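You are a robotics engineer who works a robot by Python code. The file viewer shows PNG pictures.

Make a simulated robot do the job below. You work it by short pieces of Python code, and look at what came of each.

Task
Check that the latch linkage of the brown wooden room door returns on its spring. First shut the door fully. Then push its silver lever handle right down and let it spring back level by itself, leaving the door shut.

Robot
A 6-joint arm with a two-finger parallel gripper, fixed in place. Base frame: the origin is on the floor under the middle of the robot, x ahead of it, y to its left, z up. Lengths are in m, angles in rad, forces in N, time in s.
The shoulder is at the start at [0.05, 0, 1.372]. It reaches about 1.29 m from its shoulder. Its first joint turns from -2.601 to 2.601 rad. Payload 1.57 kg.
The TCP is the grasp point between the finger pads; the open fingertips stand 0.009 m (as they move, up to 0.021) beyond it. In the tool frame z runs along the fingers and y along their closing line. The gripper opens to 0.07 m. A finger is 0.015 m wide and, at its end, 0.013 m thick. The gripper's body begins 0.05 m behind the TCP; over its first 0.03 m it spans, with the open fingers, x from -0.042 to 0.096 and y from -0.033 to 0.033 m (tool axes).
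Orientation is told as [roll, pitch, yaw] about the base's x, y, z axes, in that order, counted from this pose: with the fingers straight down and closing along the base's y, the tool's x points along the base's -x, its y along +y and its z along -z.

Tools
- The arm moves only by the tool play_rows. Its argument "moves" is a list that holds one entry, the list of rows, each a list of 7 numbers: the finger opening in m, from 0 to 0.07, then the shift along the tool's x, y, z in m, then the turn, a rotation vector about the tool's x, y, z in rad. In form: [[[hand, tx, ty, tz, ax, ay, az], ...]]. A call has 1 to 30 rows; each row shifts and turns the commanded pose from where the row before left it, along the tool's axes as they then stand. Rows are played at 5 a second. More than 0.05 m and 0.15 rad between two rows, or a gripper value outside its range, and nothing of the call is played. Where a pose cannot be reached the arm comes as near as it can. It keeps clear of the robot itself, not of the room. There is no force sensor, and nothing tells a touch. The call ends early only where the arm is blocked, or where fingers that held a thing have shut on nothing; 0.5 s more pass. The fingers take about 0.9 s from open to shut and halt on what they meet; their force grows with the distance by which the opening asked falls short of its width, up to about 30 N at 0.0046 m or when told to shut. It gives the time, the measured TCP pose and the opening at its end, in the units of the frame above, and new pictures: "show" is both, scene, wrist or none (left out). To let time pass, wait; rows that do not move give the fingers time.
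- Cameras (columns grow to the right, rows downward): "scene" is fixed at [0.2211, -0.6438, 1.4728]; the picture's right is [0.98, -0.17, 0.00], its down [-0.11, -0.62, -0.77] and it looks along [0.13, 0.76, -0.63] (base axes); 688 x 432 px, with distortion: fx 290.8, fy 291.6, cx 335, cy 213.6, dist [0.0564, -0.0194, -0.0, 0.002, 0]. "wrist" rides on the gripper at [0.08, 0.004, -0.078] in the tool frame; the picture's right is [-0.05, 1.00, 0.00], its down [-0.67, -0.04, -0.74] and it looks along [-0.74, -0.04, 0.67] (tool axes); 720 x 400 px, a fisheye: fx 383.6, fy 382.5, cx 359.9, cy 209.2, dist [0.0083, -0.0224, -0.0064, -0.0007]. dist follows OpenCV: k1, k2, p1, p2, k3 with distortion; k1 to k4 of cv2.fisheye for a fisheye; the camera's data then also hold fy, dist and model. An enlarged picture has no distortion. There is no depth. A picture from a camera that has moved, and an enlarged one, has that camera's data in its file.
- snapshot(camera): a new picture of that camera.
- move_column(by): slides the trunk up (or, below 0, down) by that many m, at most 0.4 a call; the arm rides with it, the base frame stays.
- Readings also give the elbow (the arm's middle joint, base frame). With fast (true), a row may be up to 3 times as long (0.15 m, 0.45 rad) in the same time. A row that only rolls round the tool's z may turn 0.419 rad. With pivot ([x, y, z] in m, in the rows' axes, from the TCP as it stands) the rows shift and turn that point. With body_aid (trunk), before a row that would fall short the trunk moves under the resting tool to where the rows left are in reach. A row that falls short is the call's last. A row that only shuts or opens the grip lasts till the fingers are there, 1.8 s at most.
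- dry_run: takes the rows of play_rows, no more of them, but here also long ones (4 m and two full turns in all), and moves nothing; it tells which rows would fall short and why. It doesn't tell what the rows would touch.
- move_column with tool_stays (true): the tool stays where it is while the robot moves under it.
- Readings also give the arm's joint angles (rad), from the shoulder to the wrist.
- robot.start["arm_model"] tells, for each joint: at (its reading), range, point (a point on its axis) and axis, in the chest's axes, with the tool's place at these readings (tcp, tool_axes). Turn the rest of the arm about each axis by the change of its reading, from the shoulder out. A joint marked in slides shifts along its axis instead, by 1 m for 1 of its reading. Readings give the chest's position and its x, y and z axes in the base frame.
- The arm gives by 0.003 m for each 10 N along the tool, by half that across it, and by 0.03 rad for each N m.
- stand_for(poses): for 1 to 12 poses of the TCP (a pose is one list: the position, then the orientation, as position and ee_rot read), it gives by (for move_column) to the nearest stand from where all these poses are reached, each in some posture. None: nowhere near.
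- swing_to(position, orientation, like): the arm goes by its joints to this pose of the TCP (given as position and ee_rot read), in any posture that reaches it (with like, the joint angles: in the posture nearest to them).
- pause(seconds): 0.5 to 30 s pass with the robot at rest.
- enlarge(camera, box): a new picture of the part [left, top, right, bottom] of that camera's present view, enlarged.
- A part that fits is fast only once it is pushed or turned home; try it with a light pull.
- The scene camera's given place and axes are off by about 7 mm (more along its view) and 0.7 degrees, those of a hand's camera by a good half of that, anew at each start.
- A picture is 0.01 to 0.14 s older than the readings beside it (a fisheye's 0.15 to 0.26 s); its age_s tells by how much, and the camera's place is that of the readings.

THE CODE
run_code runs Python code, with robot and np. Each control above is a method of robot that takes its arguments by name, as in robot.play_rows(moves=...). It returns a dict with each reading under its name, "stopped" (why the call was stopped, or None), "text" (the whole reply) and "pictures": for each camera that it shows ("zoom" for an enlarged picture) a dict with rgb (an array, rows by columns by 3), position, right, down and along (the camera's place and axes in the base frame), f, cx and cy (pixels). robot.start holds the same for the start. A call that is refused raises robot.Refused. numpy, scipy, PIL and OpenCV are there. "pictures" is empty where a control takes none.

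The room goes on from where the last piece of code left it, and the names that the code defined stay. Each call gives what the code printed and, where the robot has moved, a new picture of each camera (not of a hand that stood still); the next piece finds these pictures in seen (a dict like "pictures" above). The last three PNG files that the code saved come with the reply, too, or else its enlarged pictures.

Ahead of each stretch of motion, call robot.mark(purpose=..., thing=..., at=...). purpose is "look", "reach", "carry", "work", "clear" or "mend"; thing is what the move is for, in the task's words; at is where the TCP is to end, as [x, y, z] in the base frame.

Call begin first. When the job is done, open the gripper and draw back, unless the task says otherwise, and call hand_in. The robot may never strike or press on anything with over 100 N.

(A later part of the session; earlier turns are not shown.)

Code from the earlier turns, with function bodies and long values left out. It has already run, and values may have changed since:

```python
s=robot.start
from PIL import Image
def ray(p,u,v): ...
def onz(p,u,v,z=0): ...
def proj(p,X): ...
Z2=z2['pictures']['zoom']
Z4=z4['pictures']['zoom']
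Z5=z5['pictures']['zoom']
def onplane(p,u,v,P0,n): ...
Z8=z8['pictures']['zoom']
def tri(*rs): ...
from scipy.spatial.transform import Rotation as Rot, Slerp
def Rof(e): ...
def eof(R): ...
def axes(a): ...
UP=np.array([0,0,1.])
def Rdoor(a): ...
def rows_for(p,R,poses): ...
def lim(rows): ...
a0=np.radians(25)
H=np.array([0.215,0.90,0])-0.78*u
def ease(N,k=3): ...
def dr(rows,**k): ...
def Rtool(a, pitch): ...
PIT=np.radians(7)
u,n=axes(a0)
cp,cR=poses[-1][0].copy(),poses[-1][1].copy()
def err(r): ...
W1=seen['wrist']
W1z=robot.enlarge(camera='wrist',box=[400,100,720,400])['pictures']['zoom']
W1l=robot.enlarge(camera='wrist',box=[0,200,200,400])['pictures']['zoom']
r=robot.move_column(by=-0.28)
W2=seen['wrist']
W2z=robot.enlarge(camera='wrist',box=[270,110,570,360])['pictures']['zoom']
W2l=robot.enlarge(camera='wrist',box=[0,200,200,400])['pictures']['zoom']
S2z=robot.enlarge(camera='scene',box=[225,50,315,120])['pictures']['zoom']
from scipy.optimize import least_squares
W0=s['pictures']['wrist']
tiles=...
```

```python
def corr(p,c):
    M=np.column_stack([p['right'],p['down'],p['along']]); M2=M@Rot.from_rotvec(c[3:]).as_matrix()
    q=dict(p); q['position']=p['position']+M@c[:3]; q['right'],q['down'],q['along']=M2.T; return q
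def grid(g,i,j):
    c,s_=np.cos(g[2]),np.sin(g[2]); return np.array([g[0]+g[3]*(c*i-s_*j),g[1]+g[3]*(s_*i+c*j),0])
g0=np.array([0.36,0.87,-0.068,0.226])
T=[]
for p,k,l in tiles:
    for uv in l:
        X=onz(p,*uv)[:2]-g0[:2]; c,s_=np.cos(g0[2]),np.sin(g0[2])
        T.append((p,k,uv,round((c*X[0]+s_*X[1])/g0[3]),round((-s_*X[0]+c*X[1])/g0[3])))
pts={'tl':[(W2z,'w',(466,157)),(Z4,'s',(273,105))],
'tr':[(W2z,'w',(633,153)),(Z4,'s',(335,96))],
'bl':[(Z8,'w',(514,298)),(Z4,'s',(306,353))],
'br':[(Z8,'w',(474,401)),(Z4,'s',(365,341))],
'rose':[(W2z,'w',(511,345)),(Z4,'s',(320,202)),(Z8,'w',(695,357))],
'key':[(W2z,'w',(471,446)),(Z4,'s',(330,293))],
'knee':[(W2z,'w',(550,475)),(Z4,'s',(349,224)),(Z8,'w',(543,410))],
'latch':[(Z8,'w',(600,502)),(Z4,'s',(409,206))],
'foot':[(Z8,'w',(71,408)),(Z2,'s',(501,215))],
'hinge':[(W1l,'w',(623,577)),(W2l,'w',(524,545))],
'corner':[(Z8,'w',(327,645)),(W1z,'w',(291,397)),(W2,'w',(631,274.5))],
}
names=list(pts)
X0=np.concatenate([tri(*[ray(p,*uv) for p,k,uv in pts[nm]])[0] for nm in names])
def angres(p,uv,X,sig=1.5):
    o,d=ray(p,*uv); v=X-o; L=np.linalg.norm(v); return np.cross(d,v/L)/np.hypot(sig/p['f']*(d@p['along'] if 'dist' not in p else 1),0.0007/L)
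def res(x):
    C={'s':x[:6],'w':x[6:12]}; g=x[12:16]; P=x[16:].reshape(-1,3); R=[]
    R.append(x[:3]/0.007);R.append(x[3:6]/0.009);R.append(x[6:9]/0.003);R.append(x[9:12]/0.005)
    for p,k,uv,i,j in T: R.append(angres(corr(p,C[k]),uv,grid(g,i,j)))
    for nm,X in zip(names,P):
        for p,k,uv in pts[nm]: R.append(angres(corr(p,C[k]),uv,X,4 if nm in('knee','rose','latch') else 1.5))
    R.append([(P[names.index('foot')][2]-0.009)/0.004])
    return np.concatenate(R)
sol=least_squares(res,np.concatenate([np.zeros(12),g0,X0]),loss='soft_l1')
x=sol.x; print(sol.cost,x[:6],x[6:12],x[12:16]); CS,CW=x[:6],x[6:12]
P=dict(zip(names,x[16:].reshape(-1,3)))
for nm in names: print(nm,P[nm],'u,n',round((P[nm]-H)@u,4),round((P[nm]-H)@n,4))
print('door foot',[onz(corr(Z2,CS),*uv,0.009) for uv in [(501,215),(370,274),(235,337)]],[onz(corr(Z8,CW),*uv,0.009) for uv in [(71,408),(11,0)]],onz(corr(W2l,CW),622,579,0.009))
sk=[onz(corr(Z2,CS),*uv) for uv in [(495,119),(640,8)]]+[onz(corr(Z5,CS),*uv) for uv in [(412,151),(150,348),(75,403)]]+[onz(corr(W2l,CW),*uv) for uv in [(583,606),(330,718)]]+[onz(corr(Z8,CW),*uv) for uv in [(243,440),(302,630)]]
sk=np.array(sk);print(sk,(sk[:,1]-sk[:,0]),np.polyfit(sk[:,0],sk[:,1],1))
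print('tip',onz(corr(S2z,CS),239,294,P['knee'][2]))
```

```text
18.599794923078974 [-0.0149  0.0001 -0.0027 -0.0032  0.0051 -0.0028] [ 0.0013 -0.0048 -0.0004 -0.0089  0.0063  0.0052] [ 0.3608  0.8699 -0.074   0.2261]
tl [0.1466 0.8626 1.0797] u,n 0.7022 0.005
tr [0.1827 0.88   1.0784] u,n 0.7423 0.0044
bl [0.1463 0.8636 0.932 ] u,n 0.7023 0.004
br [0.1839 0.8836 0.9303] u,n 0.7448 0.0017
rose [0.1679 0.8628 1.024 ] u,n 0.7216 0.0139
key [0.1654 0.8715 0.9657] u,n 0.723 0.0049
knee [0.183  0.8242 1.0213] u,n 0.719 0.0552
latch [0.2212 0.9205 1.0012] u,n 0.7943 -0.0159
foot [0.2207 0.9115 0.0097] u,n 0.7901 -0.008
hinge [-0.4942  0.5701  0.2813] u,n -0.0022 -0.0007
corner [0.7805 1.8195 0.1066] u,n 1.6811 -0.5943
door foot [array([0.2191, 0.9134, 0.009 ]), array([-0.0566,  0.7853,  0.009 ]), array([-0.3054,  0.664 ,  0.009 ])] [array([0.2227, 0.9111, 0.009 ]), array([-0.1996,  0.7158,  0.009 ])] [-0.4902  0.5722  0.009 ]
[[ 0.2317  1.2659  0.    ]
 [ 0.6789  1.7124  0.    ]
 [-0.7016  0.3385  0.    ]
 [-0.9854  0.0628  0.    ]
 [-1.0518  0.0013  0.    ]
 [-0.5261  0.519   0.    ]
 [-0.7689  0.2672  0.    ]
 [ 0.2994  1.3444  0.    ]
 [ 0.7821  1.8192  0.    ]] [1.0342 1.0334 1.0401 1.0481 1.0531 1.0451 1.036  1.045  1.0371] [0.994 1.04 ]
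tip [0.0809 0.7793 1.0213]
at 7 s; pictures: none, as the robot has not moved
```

```python
Wc=corr(W2z,CW); pm=np.array(r['position']); Rm=Rof(r['ee_rot'])
for uv in [(200,146),(118,175),(285,175),(116,334),(283,330)]:
    print('finger',Rm.T@(onplane(Wc,*uv,pm+0.006*Rm[:,0],Rm[:,0])-pm),Rm.T@(onplane(W2z,*uv,pm+0.006*Rm[:,0],Rm[:,0])-pm))
TIP=0.017; RP=0.64; zp=cp[2]
def push_pose(sd):
    s0=0.085-TIP
    if sd<=s0: 
        return H+RP*u+(0.085-sd)*n+UP*zp,Rtool(a0,PIT),0
    a=a0+(sd-s0)/RP; uu,nn=axes(a); return H+RP*uu+TIP*nn+UP*zp,Rtool(a,PIT),0
st=np.array([10,17,16,10,7,6,6,8,10,12,14,14,14,14,14,14,13,12,11,10,9,8,7,6,5,5,4,4,3])*1e-3
sd=np.cumsum(st); print(sd[-1],np.degrees(a0+(sd[-1]-0.085+TIP)/RP))
poses=[push_pose(v) for v in sd]
rows=rows_for(cp,cR,poses); print(lim(rows)); t=dr(rows); print(t)
if t.startswith('every'):
    robot.mark(purpose='work',thing='brown wooden room door',at=[float(v) for v in push_pose(sd[-1]+0.008)[0]])
    r=robot.play_rows(moves=[rows]); cp,cR=poses[-1][0].copy(),poses[-1][1].copy(); SD=sd[-1]; print(r['text']); err(r)
```

```text
finger [0.006  0.0013 0.0205] [ 0.006  -0.0009  0.0146]
finger [ 0.006  -0.0106  0.0148] [ 0.006  -0.0123  0.0089]
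finger [0.006  0.0133 0.0131] [0.006  0.0108 0.0075]
finger [ 0.006  -0.009  -0.0144] [ 0.006  -0.0105 -0.0195]
finger [ 0.006   0.0109 -0.0148] [ 0.006   0.0086 -0.0197]
0.28300000000000014 44.247800930176105
(29, np.float64(0.016999999999999998), np.float64(0.02187500000000016))
every row is in reach
t: 13.4
position: [-0.0133, 0.9978, 1.114]
ee_rot: [-3.139, 1.457, 2.338]
opening: 0.0
joint angles: [-1.499, 0.0, 0.194, 0.194, 1.721, -0.845, 1.47]
elbow: [0.104, 0.7653, 1.0954]
joints allow a turn about the tool's z of: [1.396, -4.363]
trunk travel left (down, up): [-0.587, 0.383]
chest position: [0.0015, -0.0005, 1.0919]
chest axes: [[1.0, 0.0, -0.0013], [0.0, 1.0, 0.001], [0.0013, -0.001, 1.0]]
pos [-0.0133  0.9978  1.114 ] err(tool) [ 0.0001  0.0011 -0.0108] rot [-0.0076 -0.0084 -0.0006] stopped None
at 13 s; pictures: scene, wrist
```

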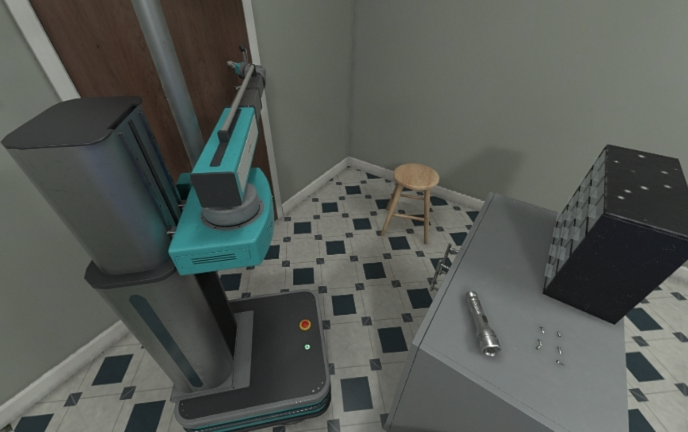

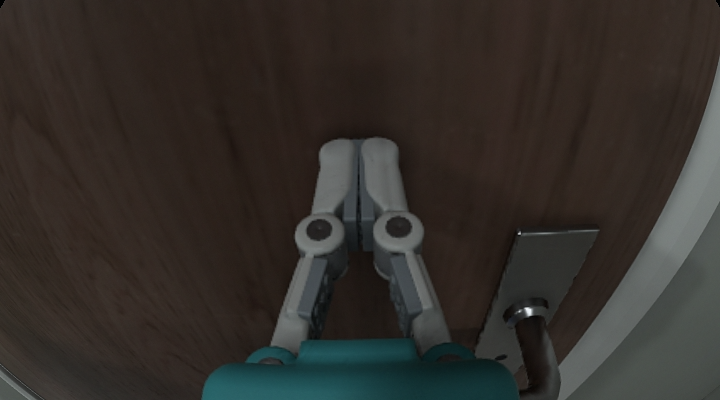

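```python
W3=seen['wrist'];S3=seen['scene']
W3z=robot.enlarge(camera='wrist',box=[480,180,720,400])['pictures']['zoom']
S3a=robot.enlarge(camera='scene',box=[250,185,310,230])['pictures']['zoom']
S3b=robot.enlarge(camera='scene',box=[200,0,300,90])['pictures']['zoom']
```

```text
at 13 s; pictures: 039_zoom.png, 040_zoom.png, 041_zoom.png
```

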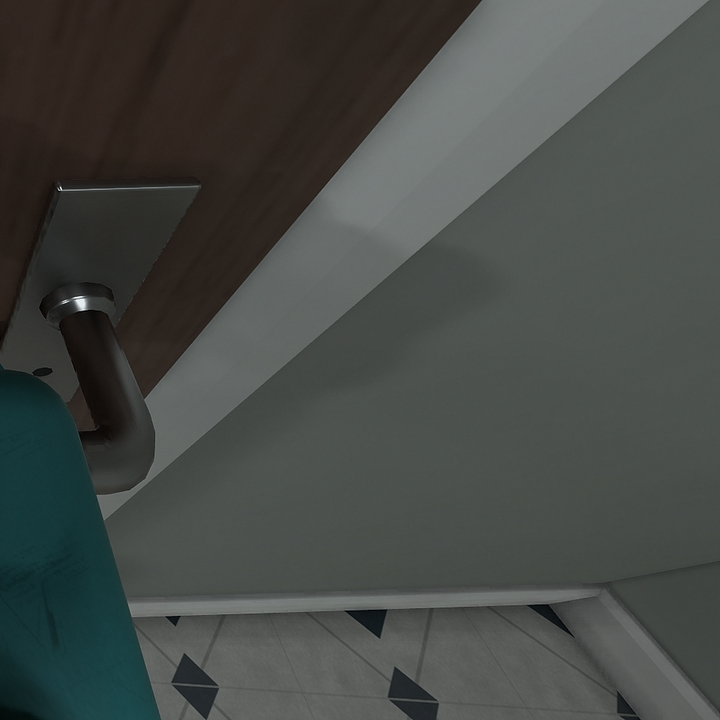

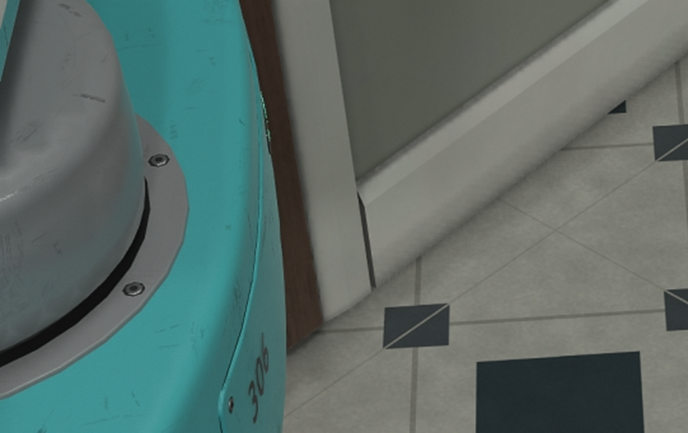

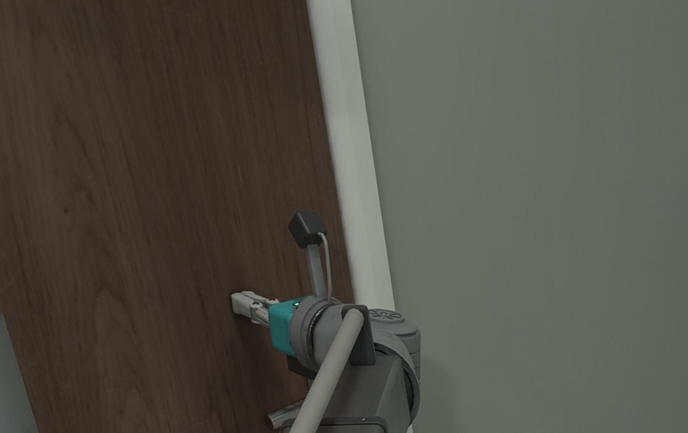

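```python
u1,n1=axes(np.radians(44.85))
def un(X): return np.array([(X-H)@u1,(X-H)@n1,X[2]])
Sa=corr(S3a,CS); Wz=corr(W3z,CW)
print('door foot',un(onz(Sa,322,326,0.009)),un(onz(Sa,288,350,0.009)))
print('casing foot',un(onz(Sa,325,323)),un(onz(Sa,372,291)),'skirt',un(onz(Sa,378,288)),un(onz(Sa,686,60)))
Wl=corr(W2l,CW)
print('hinge side: door',un(onz(Wl,622,579,0.009)),'jamb',un(onz(Wl,624,582)),'casing',un(onz(Wl,619,588)),un(onz(Wl,584,606)),'skirt',un(onz(Wl,330,718)))
print('tip',un(np.array(r['position'])+0.018*Rof(r['ee_rot'])[:,2]))
print('plate',un(onz(Wz,57,189,1.079)),un(onz(Wz,201,185,1.079)))
for off in [0.01,0.016,0.022]:
    print(off,'edge',un(onplane(Wz,482,0,H+off*n1,n1)),un(onplane(Wz,146,398,H+off*n1,n1)),'casing out',un(onplane(Wz,709,0,H+off*n1,n1)),un(onplane(Wz,106,519,H+off*n1,n1)))
W3l=robot.enlarge(camera='wrist',box=[0,330,80,400])['pictures']['zoom']
S3c=robot.enlarge(camera='scene',box=[0,0,70,44])['pictures']['zoom']
S3d=robot.enlarge(camera='scene',box=[225,0,275,35])['pictures']['zoom']
```

```text
door foot [0.7876 0.0183 0.009 ] [0.7507 0.0168 0.009 ]
casing foot [0.7988 0.0095 0.    ] [0.8505 0.0128 0.    ] skirt [0.8561 0.0142 0.    ] [1.257  0.0206 0.    ]
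hinge side: door [ 0.0025 -0.      0.009 ] jamb [0.002  0.0026 0.    ] casing [-0.0053  0.0082  0.    ] [-0.0588  0.0129  0.    ] skirt [-0.4102  0.0196  0.    ]
tip [0.6411 0.0166 1.116 ]
plate [0.7022 0.0169 1.079 ] [0.7424 0.0181 1.079 ]
0.01 edge [0.7894 0.01   1.128 ] [0.791  0.01   0.9086] casing out [0.843  0.01   1.1247] [0.8472 0.01   0.6545]
0.016 edge [0.7811 0.016  1.1314] [0.7827 0.016  0.9242] casing out [0.8317 0.016  1.1283] [0.8357 0.016  0.6844]
0.022 edge [0.7729 0.022  1.1347] [0.7744 0.022  0.9398] casing out [0.8205 0.022  1.1318] [0.8242 0.022  0.7143]
at 13 s; pictures: 042_zoom.png, 043_zoom.png, 044_zoom.png
```

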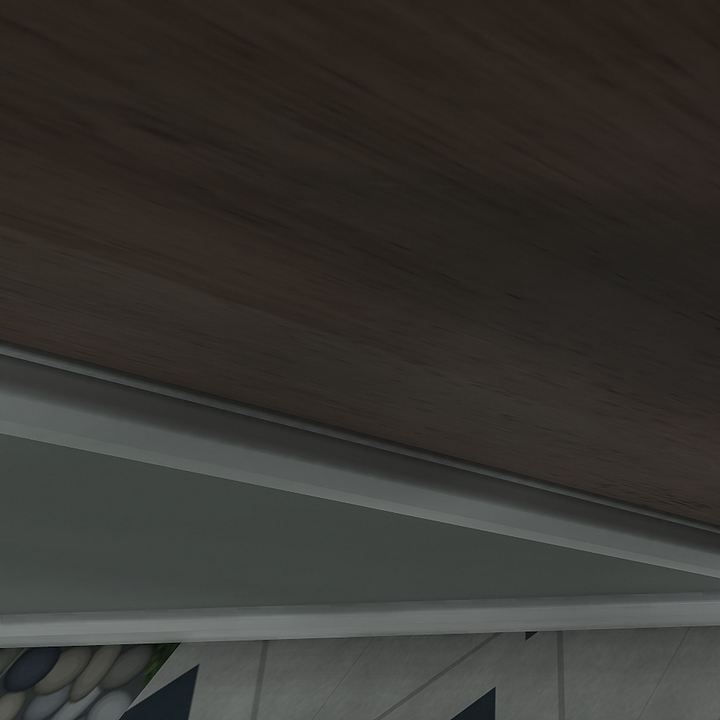

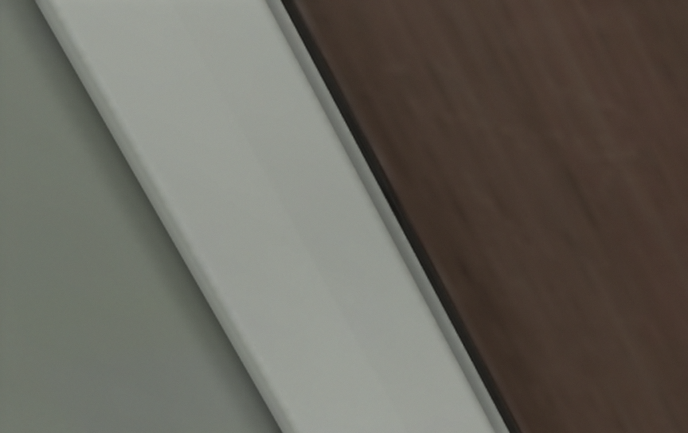

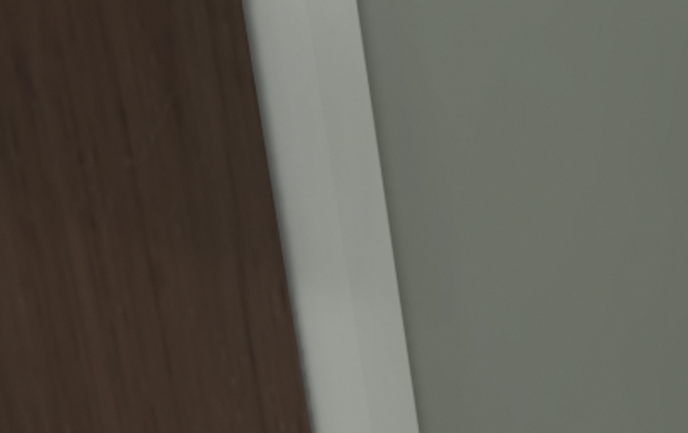

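```python
poses=[push_pose(SD+v) for v in (0.003,0.006,0.008)]
rows=rows_for(cp,cR,poses)
r=robot.play_rows(moves=[rows]); cp,cR=poses[-1][0].copy(),poses[-1][1].copy(); SD+=0.008; print(r['text']); err(r)
print('tip',un(np.array(r['position'])+0.018*Rof(r['ee_rot'])[:,2]))
W4z=robot.enlarge(camera='wrist',box=[480,180,720,400])['pictures']['zoom']
```

```text
t: 14.4
position: [-0.0169, 0.9991, 1.114]
ee_rot: [-3.106, 1.462, 2.386]
opening: 0.0
joint angles: [-1.499, 0.0, 0.195, 0.195, 1.712, -0.857, 1.482]
elbow: [0.1053, 0.7731, 1.0956]
joints allow a turn about the tool's z of: [1.396, -4.363]
trunk travel left (down, up): [-0.587, 0.383]
chest position: [0.0022, -0.0008, 1.0925]
chest axes: [[1.0, 0.0, -0.0017], [0.0, 1.0, 0.0013], [0.0017, -0.0013, 1.0]]
pos [-0.0169  0.9991  1.114 ] err(tool) [ 0.0007 -0.0009 -0.0154] rot [-0.0054 -0.0134  0.0033] stopped None
tip [0.6392 0.0132 1.116 ]
at 14 s; pictures: scene, wrist, 046_zoom.png
```

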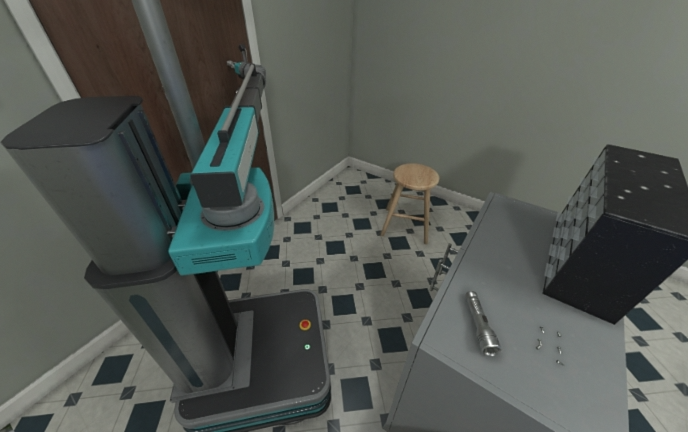

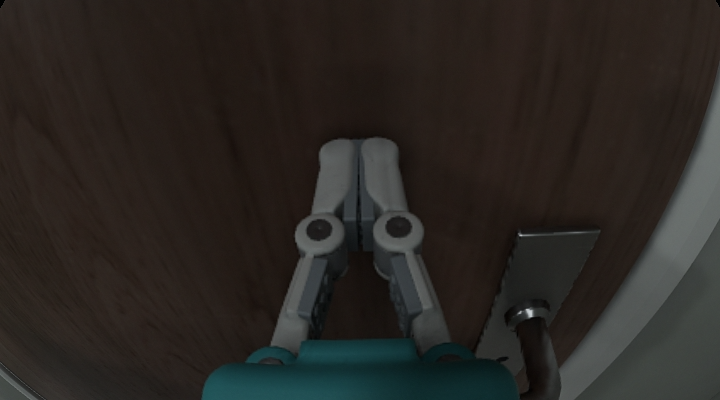

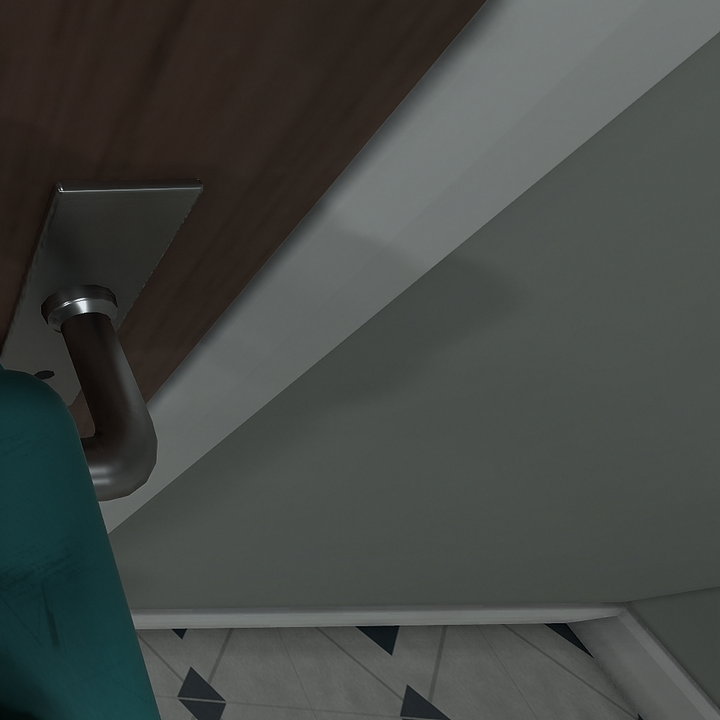

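```python
W4=seen['wrist'];S4=seen['scene']
S4a=robot.enlarge(camera='scene',box=[250,185,310,230])['pictures']['zoom']
S4b=robot.enlarge(camera='scene',box=[200,0,300,90])['pictures']['zoom']
S4d=robot.enlarge(camera='scene',box=[225,0,275,35])['pictures']['zoom']
S4e=robot.enlarge(camera='scene',box=[220,55,270,105])['pictures']['zoom']
def side(name,ims,box=None,k=1):
    A=[i['rgb'] if box is None else i['rgb'][box[1]:box[3],box[0]:box[2]] for i in ims]
    im=Image.fromarray(np.concatenate(A,1)); im.resize((int(im.width*k),int(im.height*k)),Image.LANCZOS).save(name)
side('a.png',[S3b,S4b],(200,250,400,433),3)
side('b.png',[S3a,S4a],(250,200,450,400),3)
side('c.png',[S4d,S4e])
```

```text
at 14 s; pictures: a.png, b.png, c.png
```

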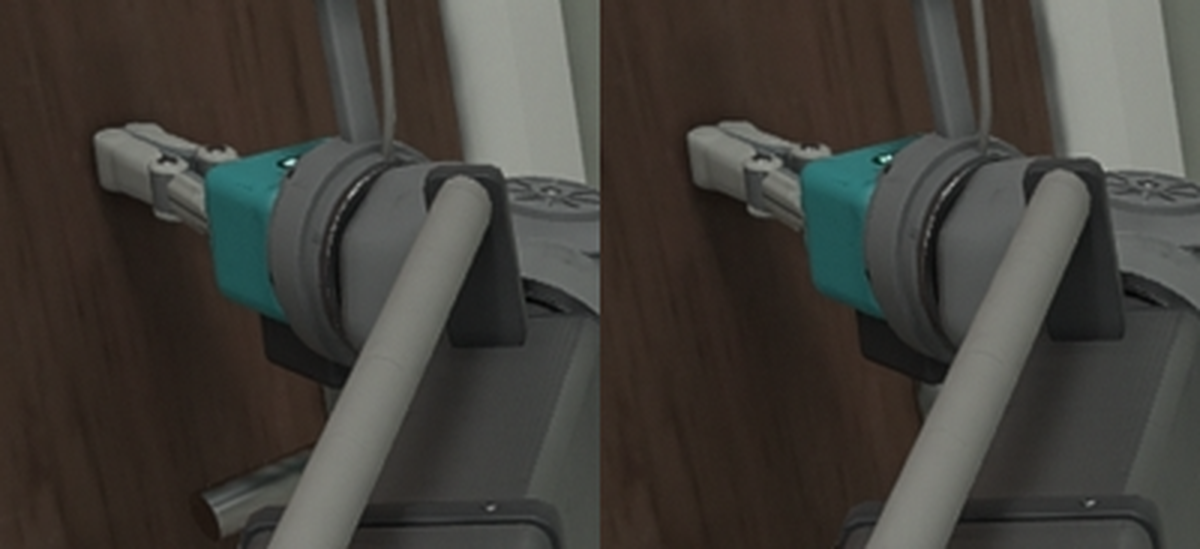

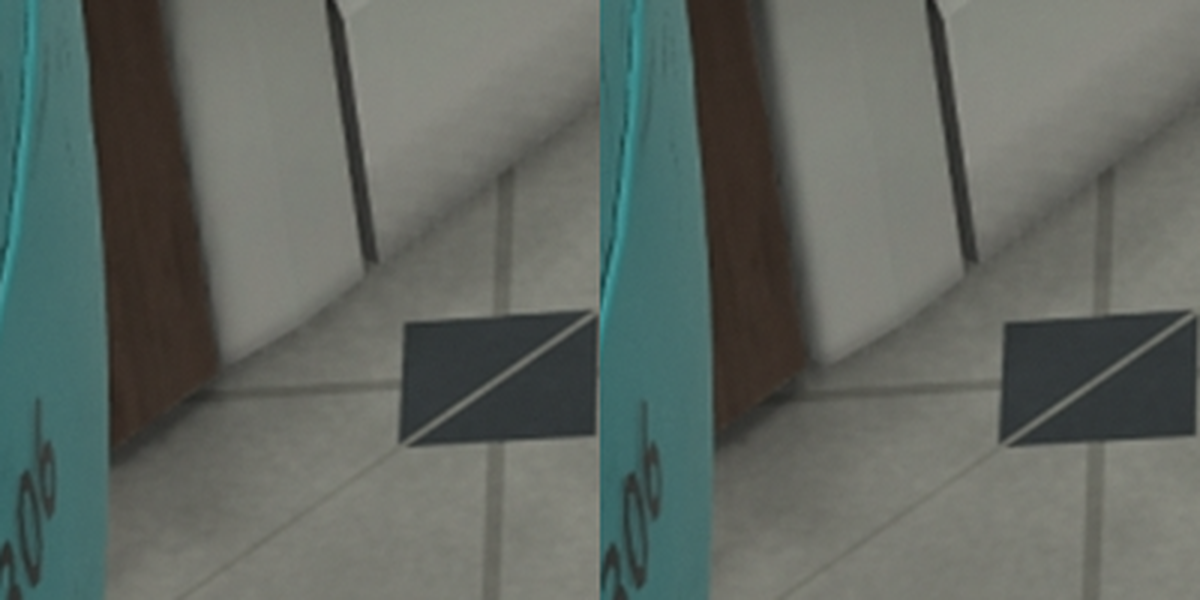

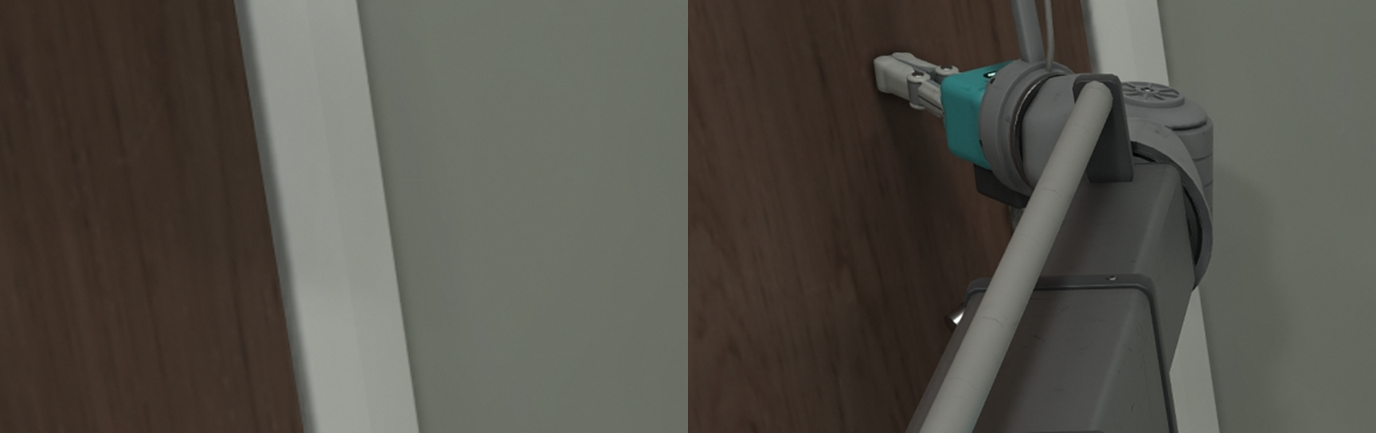

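```python
def lever(p,uv,doorn):
    X=un(onplane(corr(p,CS),*uv,H+(doorn+0.056)*n1,n1)); d=X-[0.721,0,1.0215]
    return X,np.hypot(d[0],d[2]),np.degrees(np.arctan2(-d[2],-d[0]))
print(lever(S3b,(269,421.7),0.014)); print(lever(S4e,(263,326),0.0105))
print('door foot',un(onz(corr(S4a,CS),250+(806-600)/3,200+364/3,0.009)),un(onz(corr(S3a,CS),250+219/3,200+377/3,0.009)))
```

```text
(array([0.6057, 0.07  , 1.0174]), np.float64(0.11541466179437113), np.float64(2.0319040351108884))
(array([0.6071, 0.0665, 0.9943]), np.float64(0.11713733825653903), np.float64(13.414947384752198))
door foot [0.7903 0.0122 0.009 ] [0.7884 0.0187 0.009 ]
at 14 s; pictures: none, as the robot has not moved
```

```python
A1=np.radians(44.85)
def at(uu,nn,z): return H+uu*u1+nn*n1+UP*z
def play(poses,**k):
    global cp,cR,r
    rows=rows_for(cp,cR,poses); t=dr(rows)
    if not t.startswith('every'): print(t); return False
    r=robot.play_rows(moves=[rows],**k); cp,cR=poses[-1][0].copy(),poses[-1][1].copy(); rep(); return True
def rep():
    err(r); print('t',r['t'],'cmd',un(cp),'tcp',un(np.array(r['position'])),'tip',un(np.array(r['position'])+0.018*Rof(r['ee_rot'])[:,2]),'open',r['opening'],r['joint angles'],r['chest position'],r['chest axes'][2])
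def col(by):
    global r
    r=robot.move_column(by=float(by)); cp[2]+=by; rep()
c0=un(cp); print(c0)
ns=[0.004,0.008,0.012,0.016,0.020,0.026,0.031,0.033]; us=[0,0,0,0,0,-0.003,-0.007,-0.008]
sl=Slerp([0,1],Rot.from_matrix([cR,Rtool(A1,PIT)]))
poses=[(at(c0[0]+du,c0[1]+dn,zp),sl((i+1)/8).as_matrix(),0) for i,(du,dn) in enumerate(zip(us,ns))]
robot.mark(purpose='reach',thing='silver lever handle',at=[float(v) for v in at(c0[0]-0.008,c0[1]+0.033,1.05)])
play(poses)
S5e=robot.enlarge(camera='scene',box=[220,55,270,105])['pictures']['zoom']
W5z=robot.enlarge(camera='wrist',box=[480,180,720,400])['pictures']['zoom']
S5d=robot.enlarge(camera='scene',box=[225,0,275,35])['pictures']['zoom']
```

```text
[0.64   0.0157 1.1152]
pos [-0.0102  0.981   1.1152] err(tool) [ 0.     -0.0009  0.0001] rot [ 0.0007 -0.0064  0.0026] stopped None
t 16.4 cmd [0.632  0.0487 1.1152] tcp [0.6311 0.0486 1.1152] tip [0.6311 0.0307 1.1173] open 0.0 [-1.487, 0.0, 0.187, 0.187, 1.723, -0.873, 1.477] [-0.0008, -0.0003, 1.0936] [-0.0001, 0.0001, 1.0]
at 16 s; pictures: scene, wrist, 054_zoom.png, 055_zoom.png, 056_zoom.png
```

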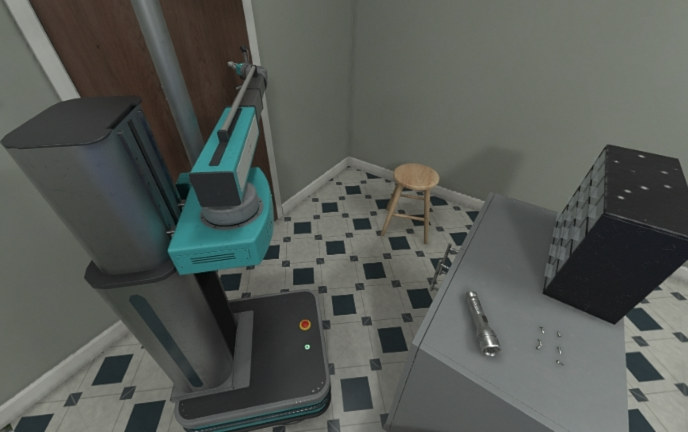

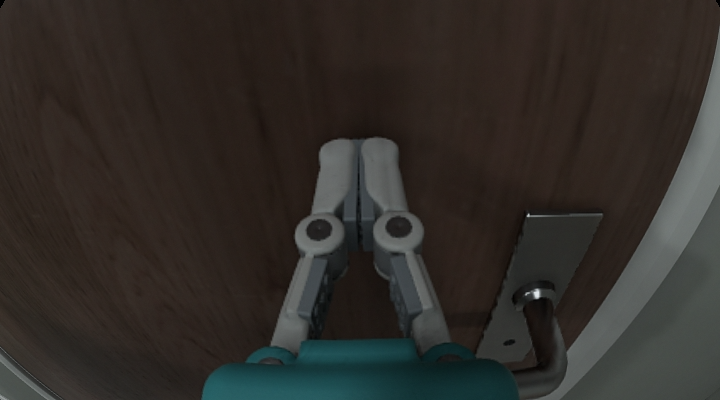

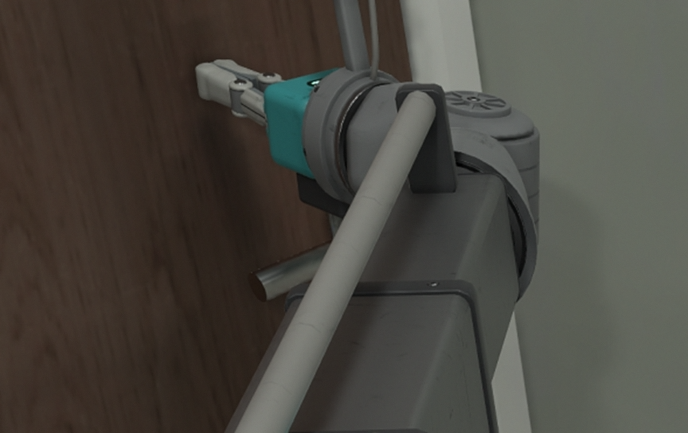

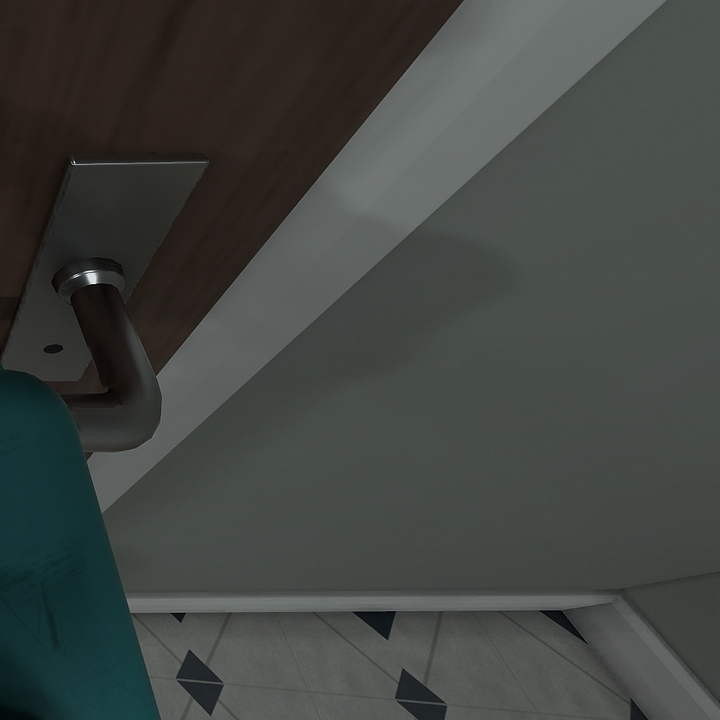

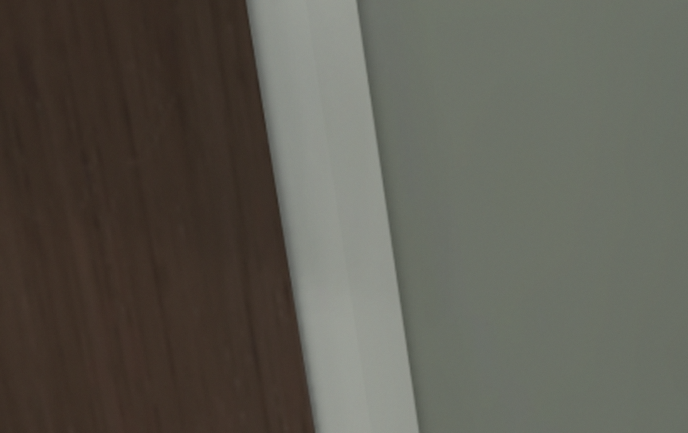

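```python
def edge(p):
    im=p['rgb'].astype(float); red=(im[...,0]-im[...,1])/(im.sum(2)+1); out=[]
    for v in range(20,420,40):
        row=red[v-1:v+2].mean(0); lo=int(180+v*0.16); seg=np.convolve(row,np.ones(3)/3,'same')[lo:lo+90]
        th=0.5*(seg[:15].mean()+seg[-8:].mean()); i=np.where(seg>th)[0].max(); x=lo+i+(seg[i]-th)/(seg[i]-seg[i+1])
        out.append(un(onplane(corr(p,CS),x,v,H+0.789*u1,u1))[1])
    return round(float(np.median(out)),4)
print(edge(S3d),edge(S4d),edge(S5d))
print(lever(S5e,(258,287),0.015))
print('knee',un(onz(corr(W5z,CW),133,418,1.0215)),'plate',un(onz(corr(W5z,CW),71,164,1.079)),un(onz(corr(W5z,CW),210,161,1.079)))
robot.mark(purpose='work',thing='silver lever handle, part way, to shut the door',at=[float(v) for v in at(0.632,0.0487,zp-0.102)])
col(-0.102)
def look(wbox=[250,100,650,400]):
    global Se,Sd,Wz_
    Se=robot.enlarge(camera='scene',box=[215,70,275,120])['pictures']['zoom']
    Sd=robot.enlarge(camera='scene',box=[225,0,275,35])['pictures']['zoom']
    Wz_=robot.enlarge(camera='wrist',box=wbox)['pictures']['zoom']
    print('door edge n',edge(Sd))
look()
```

```text
0.0124 0.0081 0.0147
(array([0.6056, 0.071 , 1.017 ]), np.float64(0.11544198474401914), np.float64(2.2378159391375285))
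knee [0.7176 0.0717 1.0215] plate [0.7022 0.0194 1.079 ] [0.7431 0.0204 1.079 ]
pos [-0.0099  0.9803  1.0113] err(tool) [-0.0018 -0.0012 -0.0008] rot [-0.0003 -0.0044  0.0017] stopped None
t 18.1 cmd [0.632  0.0487 1.0132] tcp [0.6308 0.0493 1.0113] tip [0.6308 0.0314 1.0134] open 0.0 [-1.487, 0.0, 0.187, 0.187, 1.723, -0.873, 1.475] [-0.0015, 0.001, 0.9909] [-0.0001, -0.0002, 1.0]
door edge n 0.0146
at 18 s; pictures: scene, wrist, 059_zoom.png, 060_zoom.png, 061_zoom.png
```

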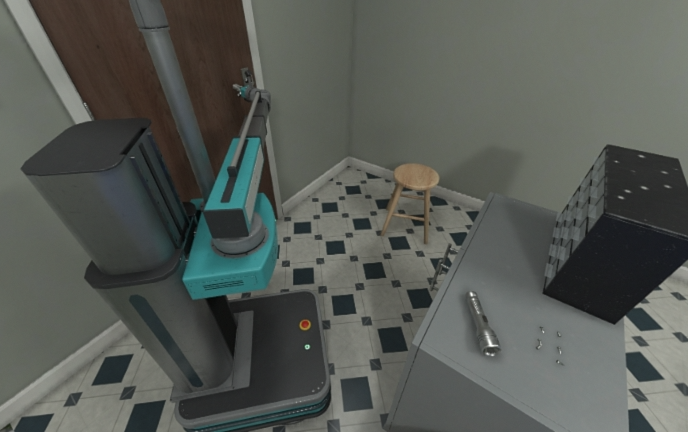

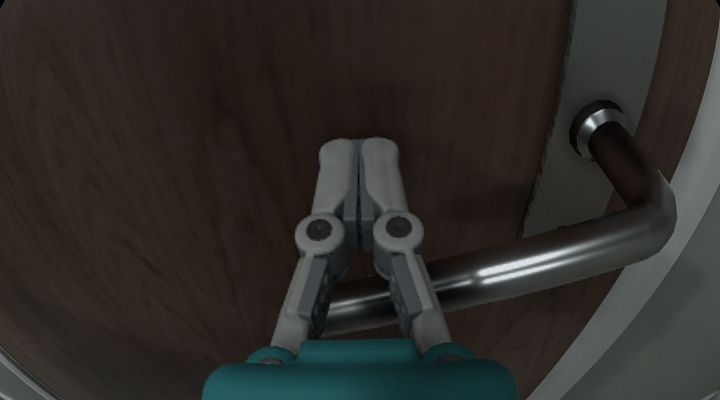

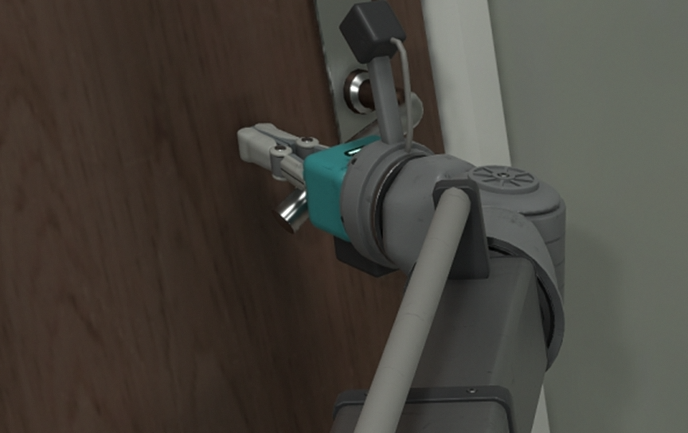

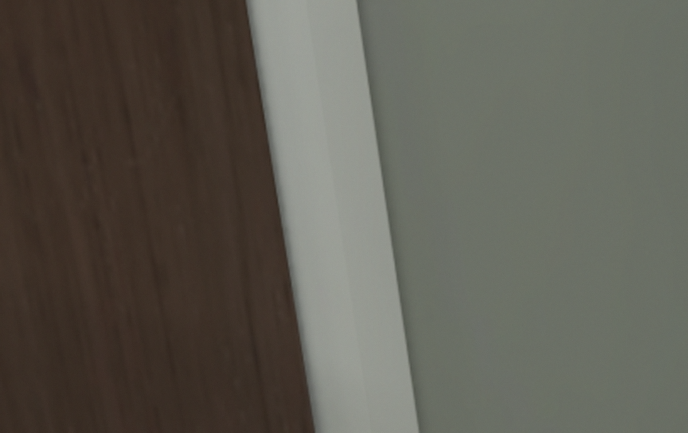

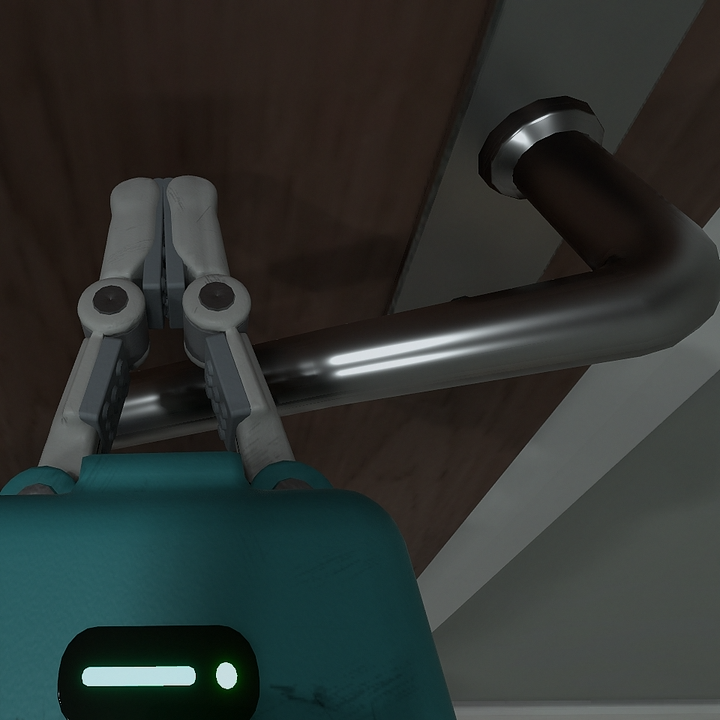

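```python
print(lever(Se,(283,222),0.015))
def fwd(steps):
    c=un(cp); return [(at(c[0],c[1]-d,c[2]),cR,0) for d in np.cumsum(steps)]
robot.mark(purpose='work',thing='brown wooden room door',at=[float(v) for v in at(0.632,0.019,cp[2])])
play(fwd([0.005,0.005,0.004,0.004,0.003,0.003]))
look()
```

```text
(array([0.613 , 0.071 , 0.9796]), np.float64(0.11585261986952414), np.float64(21.218788658912487))
pos [-0.0243  0.9945  1.0122] err(tool) [-0.0004 -0.0014 -0.0045] rot [-0.0022 -0.0074  0.0013] stopped None
t 19.5 cmd [0.632  0.0247 1.0132] tcp [0.6306 0.0291 1.0122] tip [0.6307 0.0112 1.0143] open 0.0 [-1.506, 0.0, 0.194, 0.194, 1.721, -0.852, 1.473] [-0.0012, 0.0007, 0.9909] [0.0002, -0.0005, 1.0]
door edge n 0.0057
at 20 s; pictures: scene, wrist, 065_zoom.png, 066_zoom.png, 067_zoom.png
```

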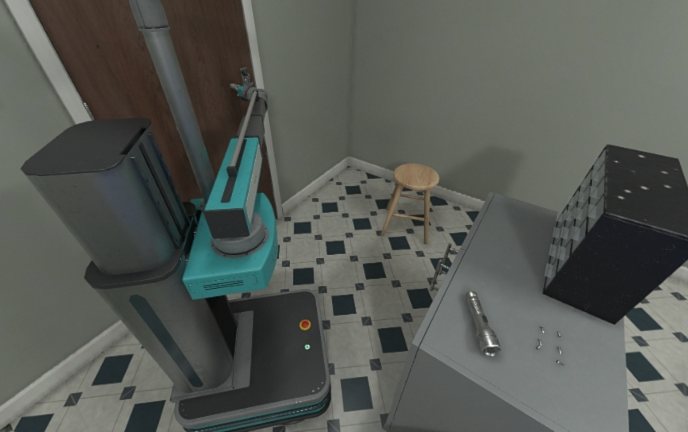

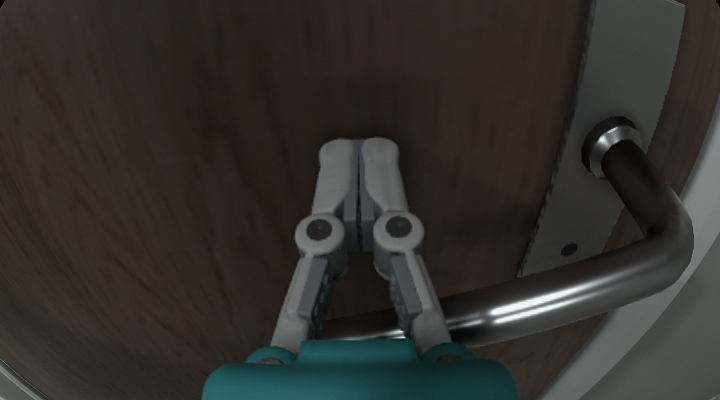

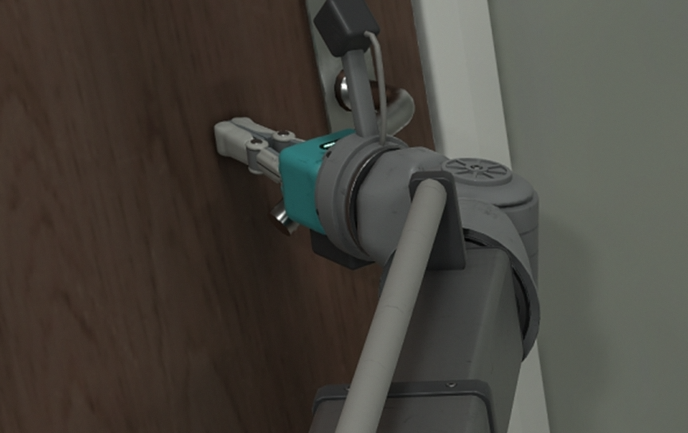

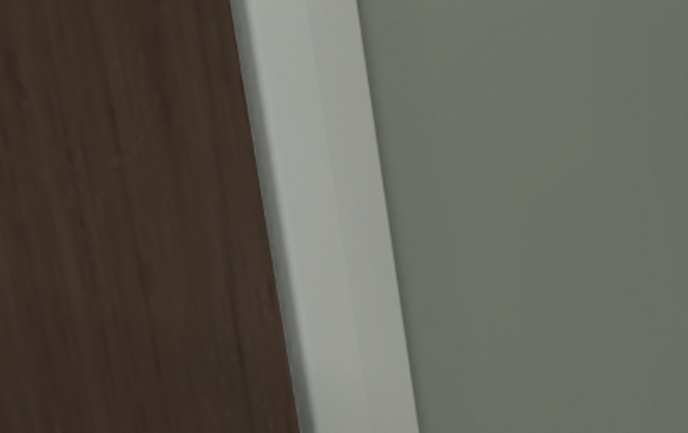

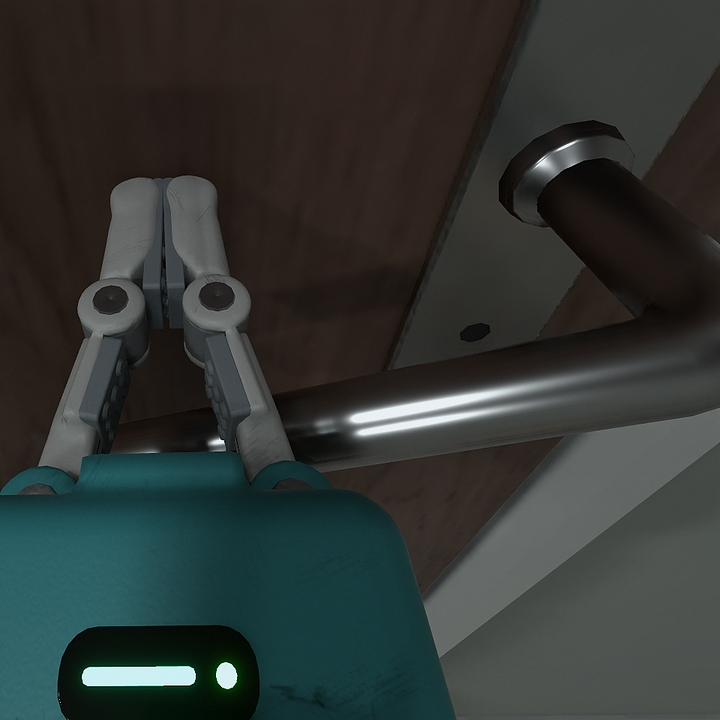

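```python
print(lever(Se,(280,224),0.007))
robot.mark(purpose='work',thing='silver lever handle, part way, to shut the door',at=[float(v) for v in cp-UP*0.011])
col(-0.011)
look()
```

```text
(array([0.6167, 0.063 , 0.976 ]), np.float64(0.11381206998583596), np.float64(23.588593689652736))
pos [-0.0276  0.9979  1.0012] err(tool) [-0.001  -0.0013  0.0002] rot [-0.0002 -0.0064  0.0011] stopped None
t 20.4 cmd [0.632  0.0247 1.0022] tcp [0.6307 0.0244 1.0012] tip [0.6307 0.0065 1.0033] open 0.0 [-1.51, 0.0, 0.194, 0.194, 1.724, -0.85, 1.47] [0.0, 0.0006, 0.9781] [-0.0002, -0.0002, 1.0]
door edge n 0.0001
at 20 s; pictures: scene, wrist, 070_zoom.png, 071_zoom.png, 072_zoom.png
```

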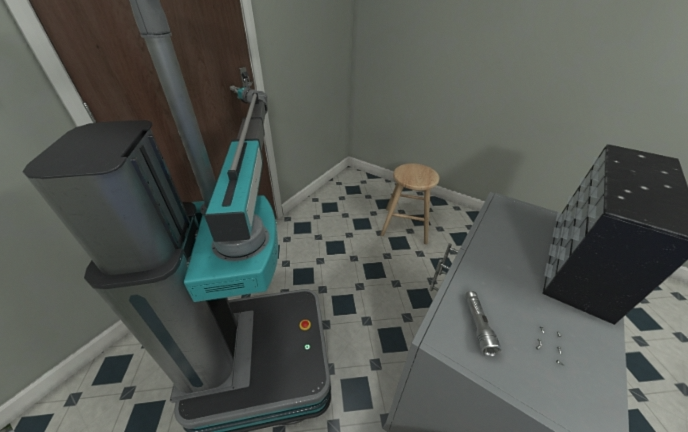

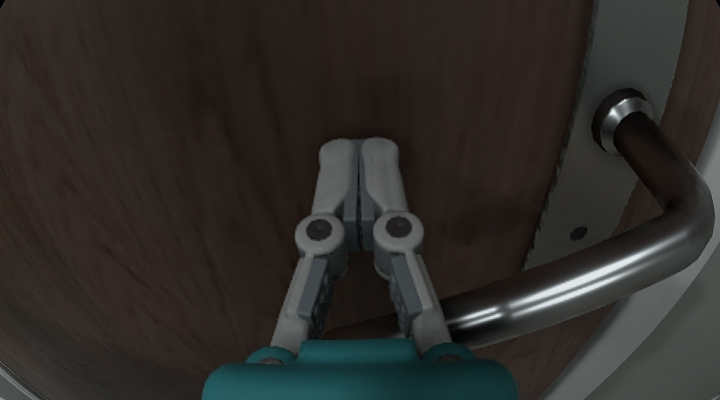

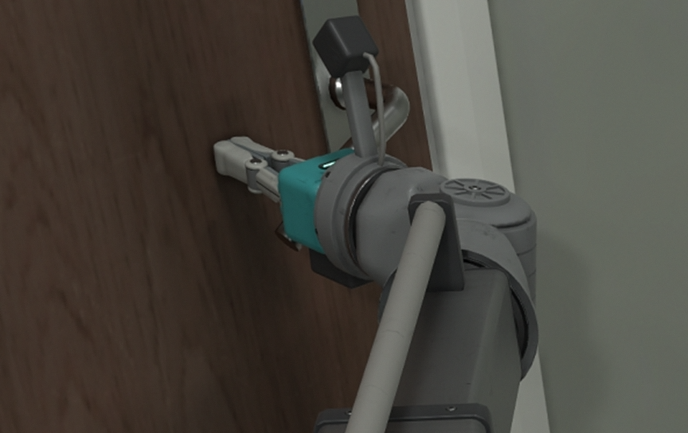

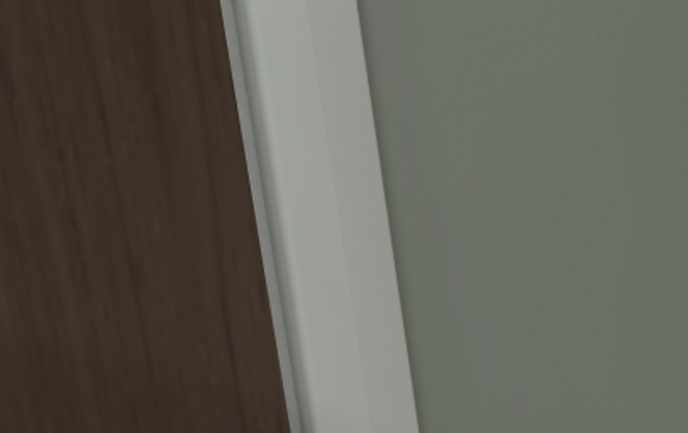

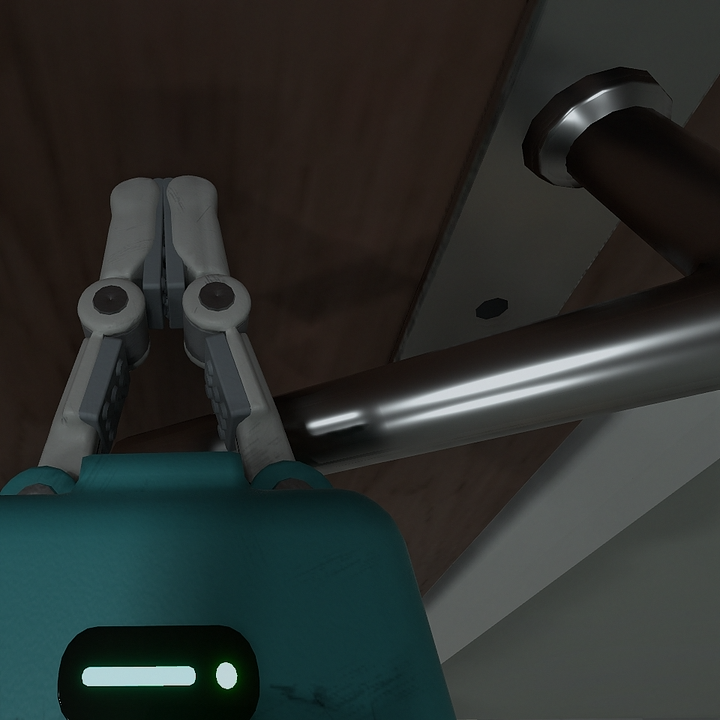

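```python
print(lever(Se,(287,238),0.002))
robot.mark(purpose='work',thing='brown wooden room door',at=[float(v) for v in cp-n1*0.010])
play(fwd([0.003,0.003,0.002,0.002]))
look()
```

```text
(array([0.6235, 0.058 , 0.9652]), np.float64(0.11264459351065757), np.float64(30.003311264035112))
pos [-0.0322  1.003   1.0026] err(tool) [ 0.0008 -0.001  -0.0027] rot [-0.0012 -0.0054  0.0012] stopped None
t 21.3 cmd [0.632  0.0147 1.0022] tcp [0.631  0.0175 1.0026] tip [ 0.6311 -0.0004  1.0047] open 0.0 [-1.515, 0.0, 0.197, 0.197, 1.726, -0.843, 1.468] [0.0004, 0.0003, 0.9781] [0.0002, -0.0005, 1.0]
door edge n -0.0071
at 21 s; pictures: scene, wrist, 076_zoom.png, 077_zoom.png, 078_zoom.png
```

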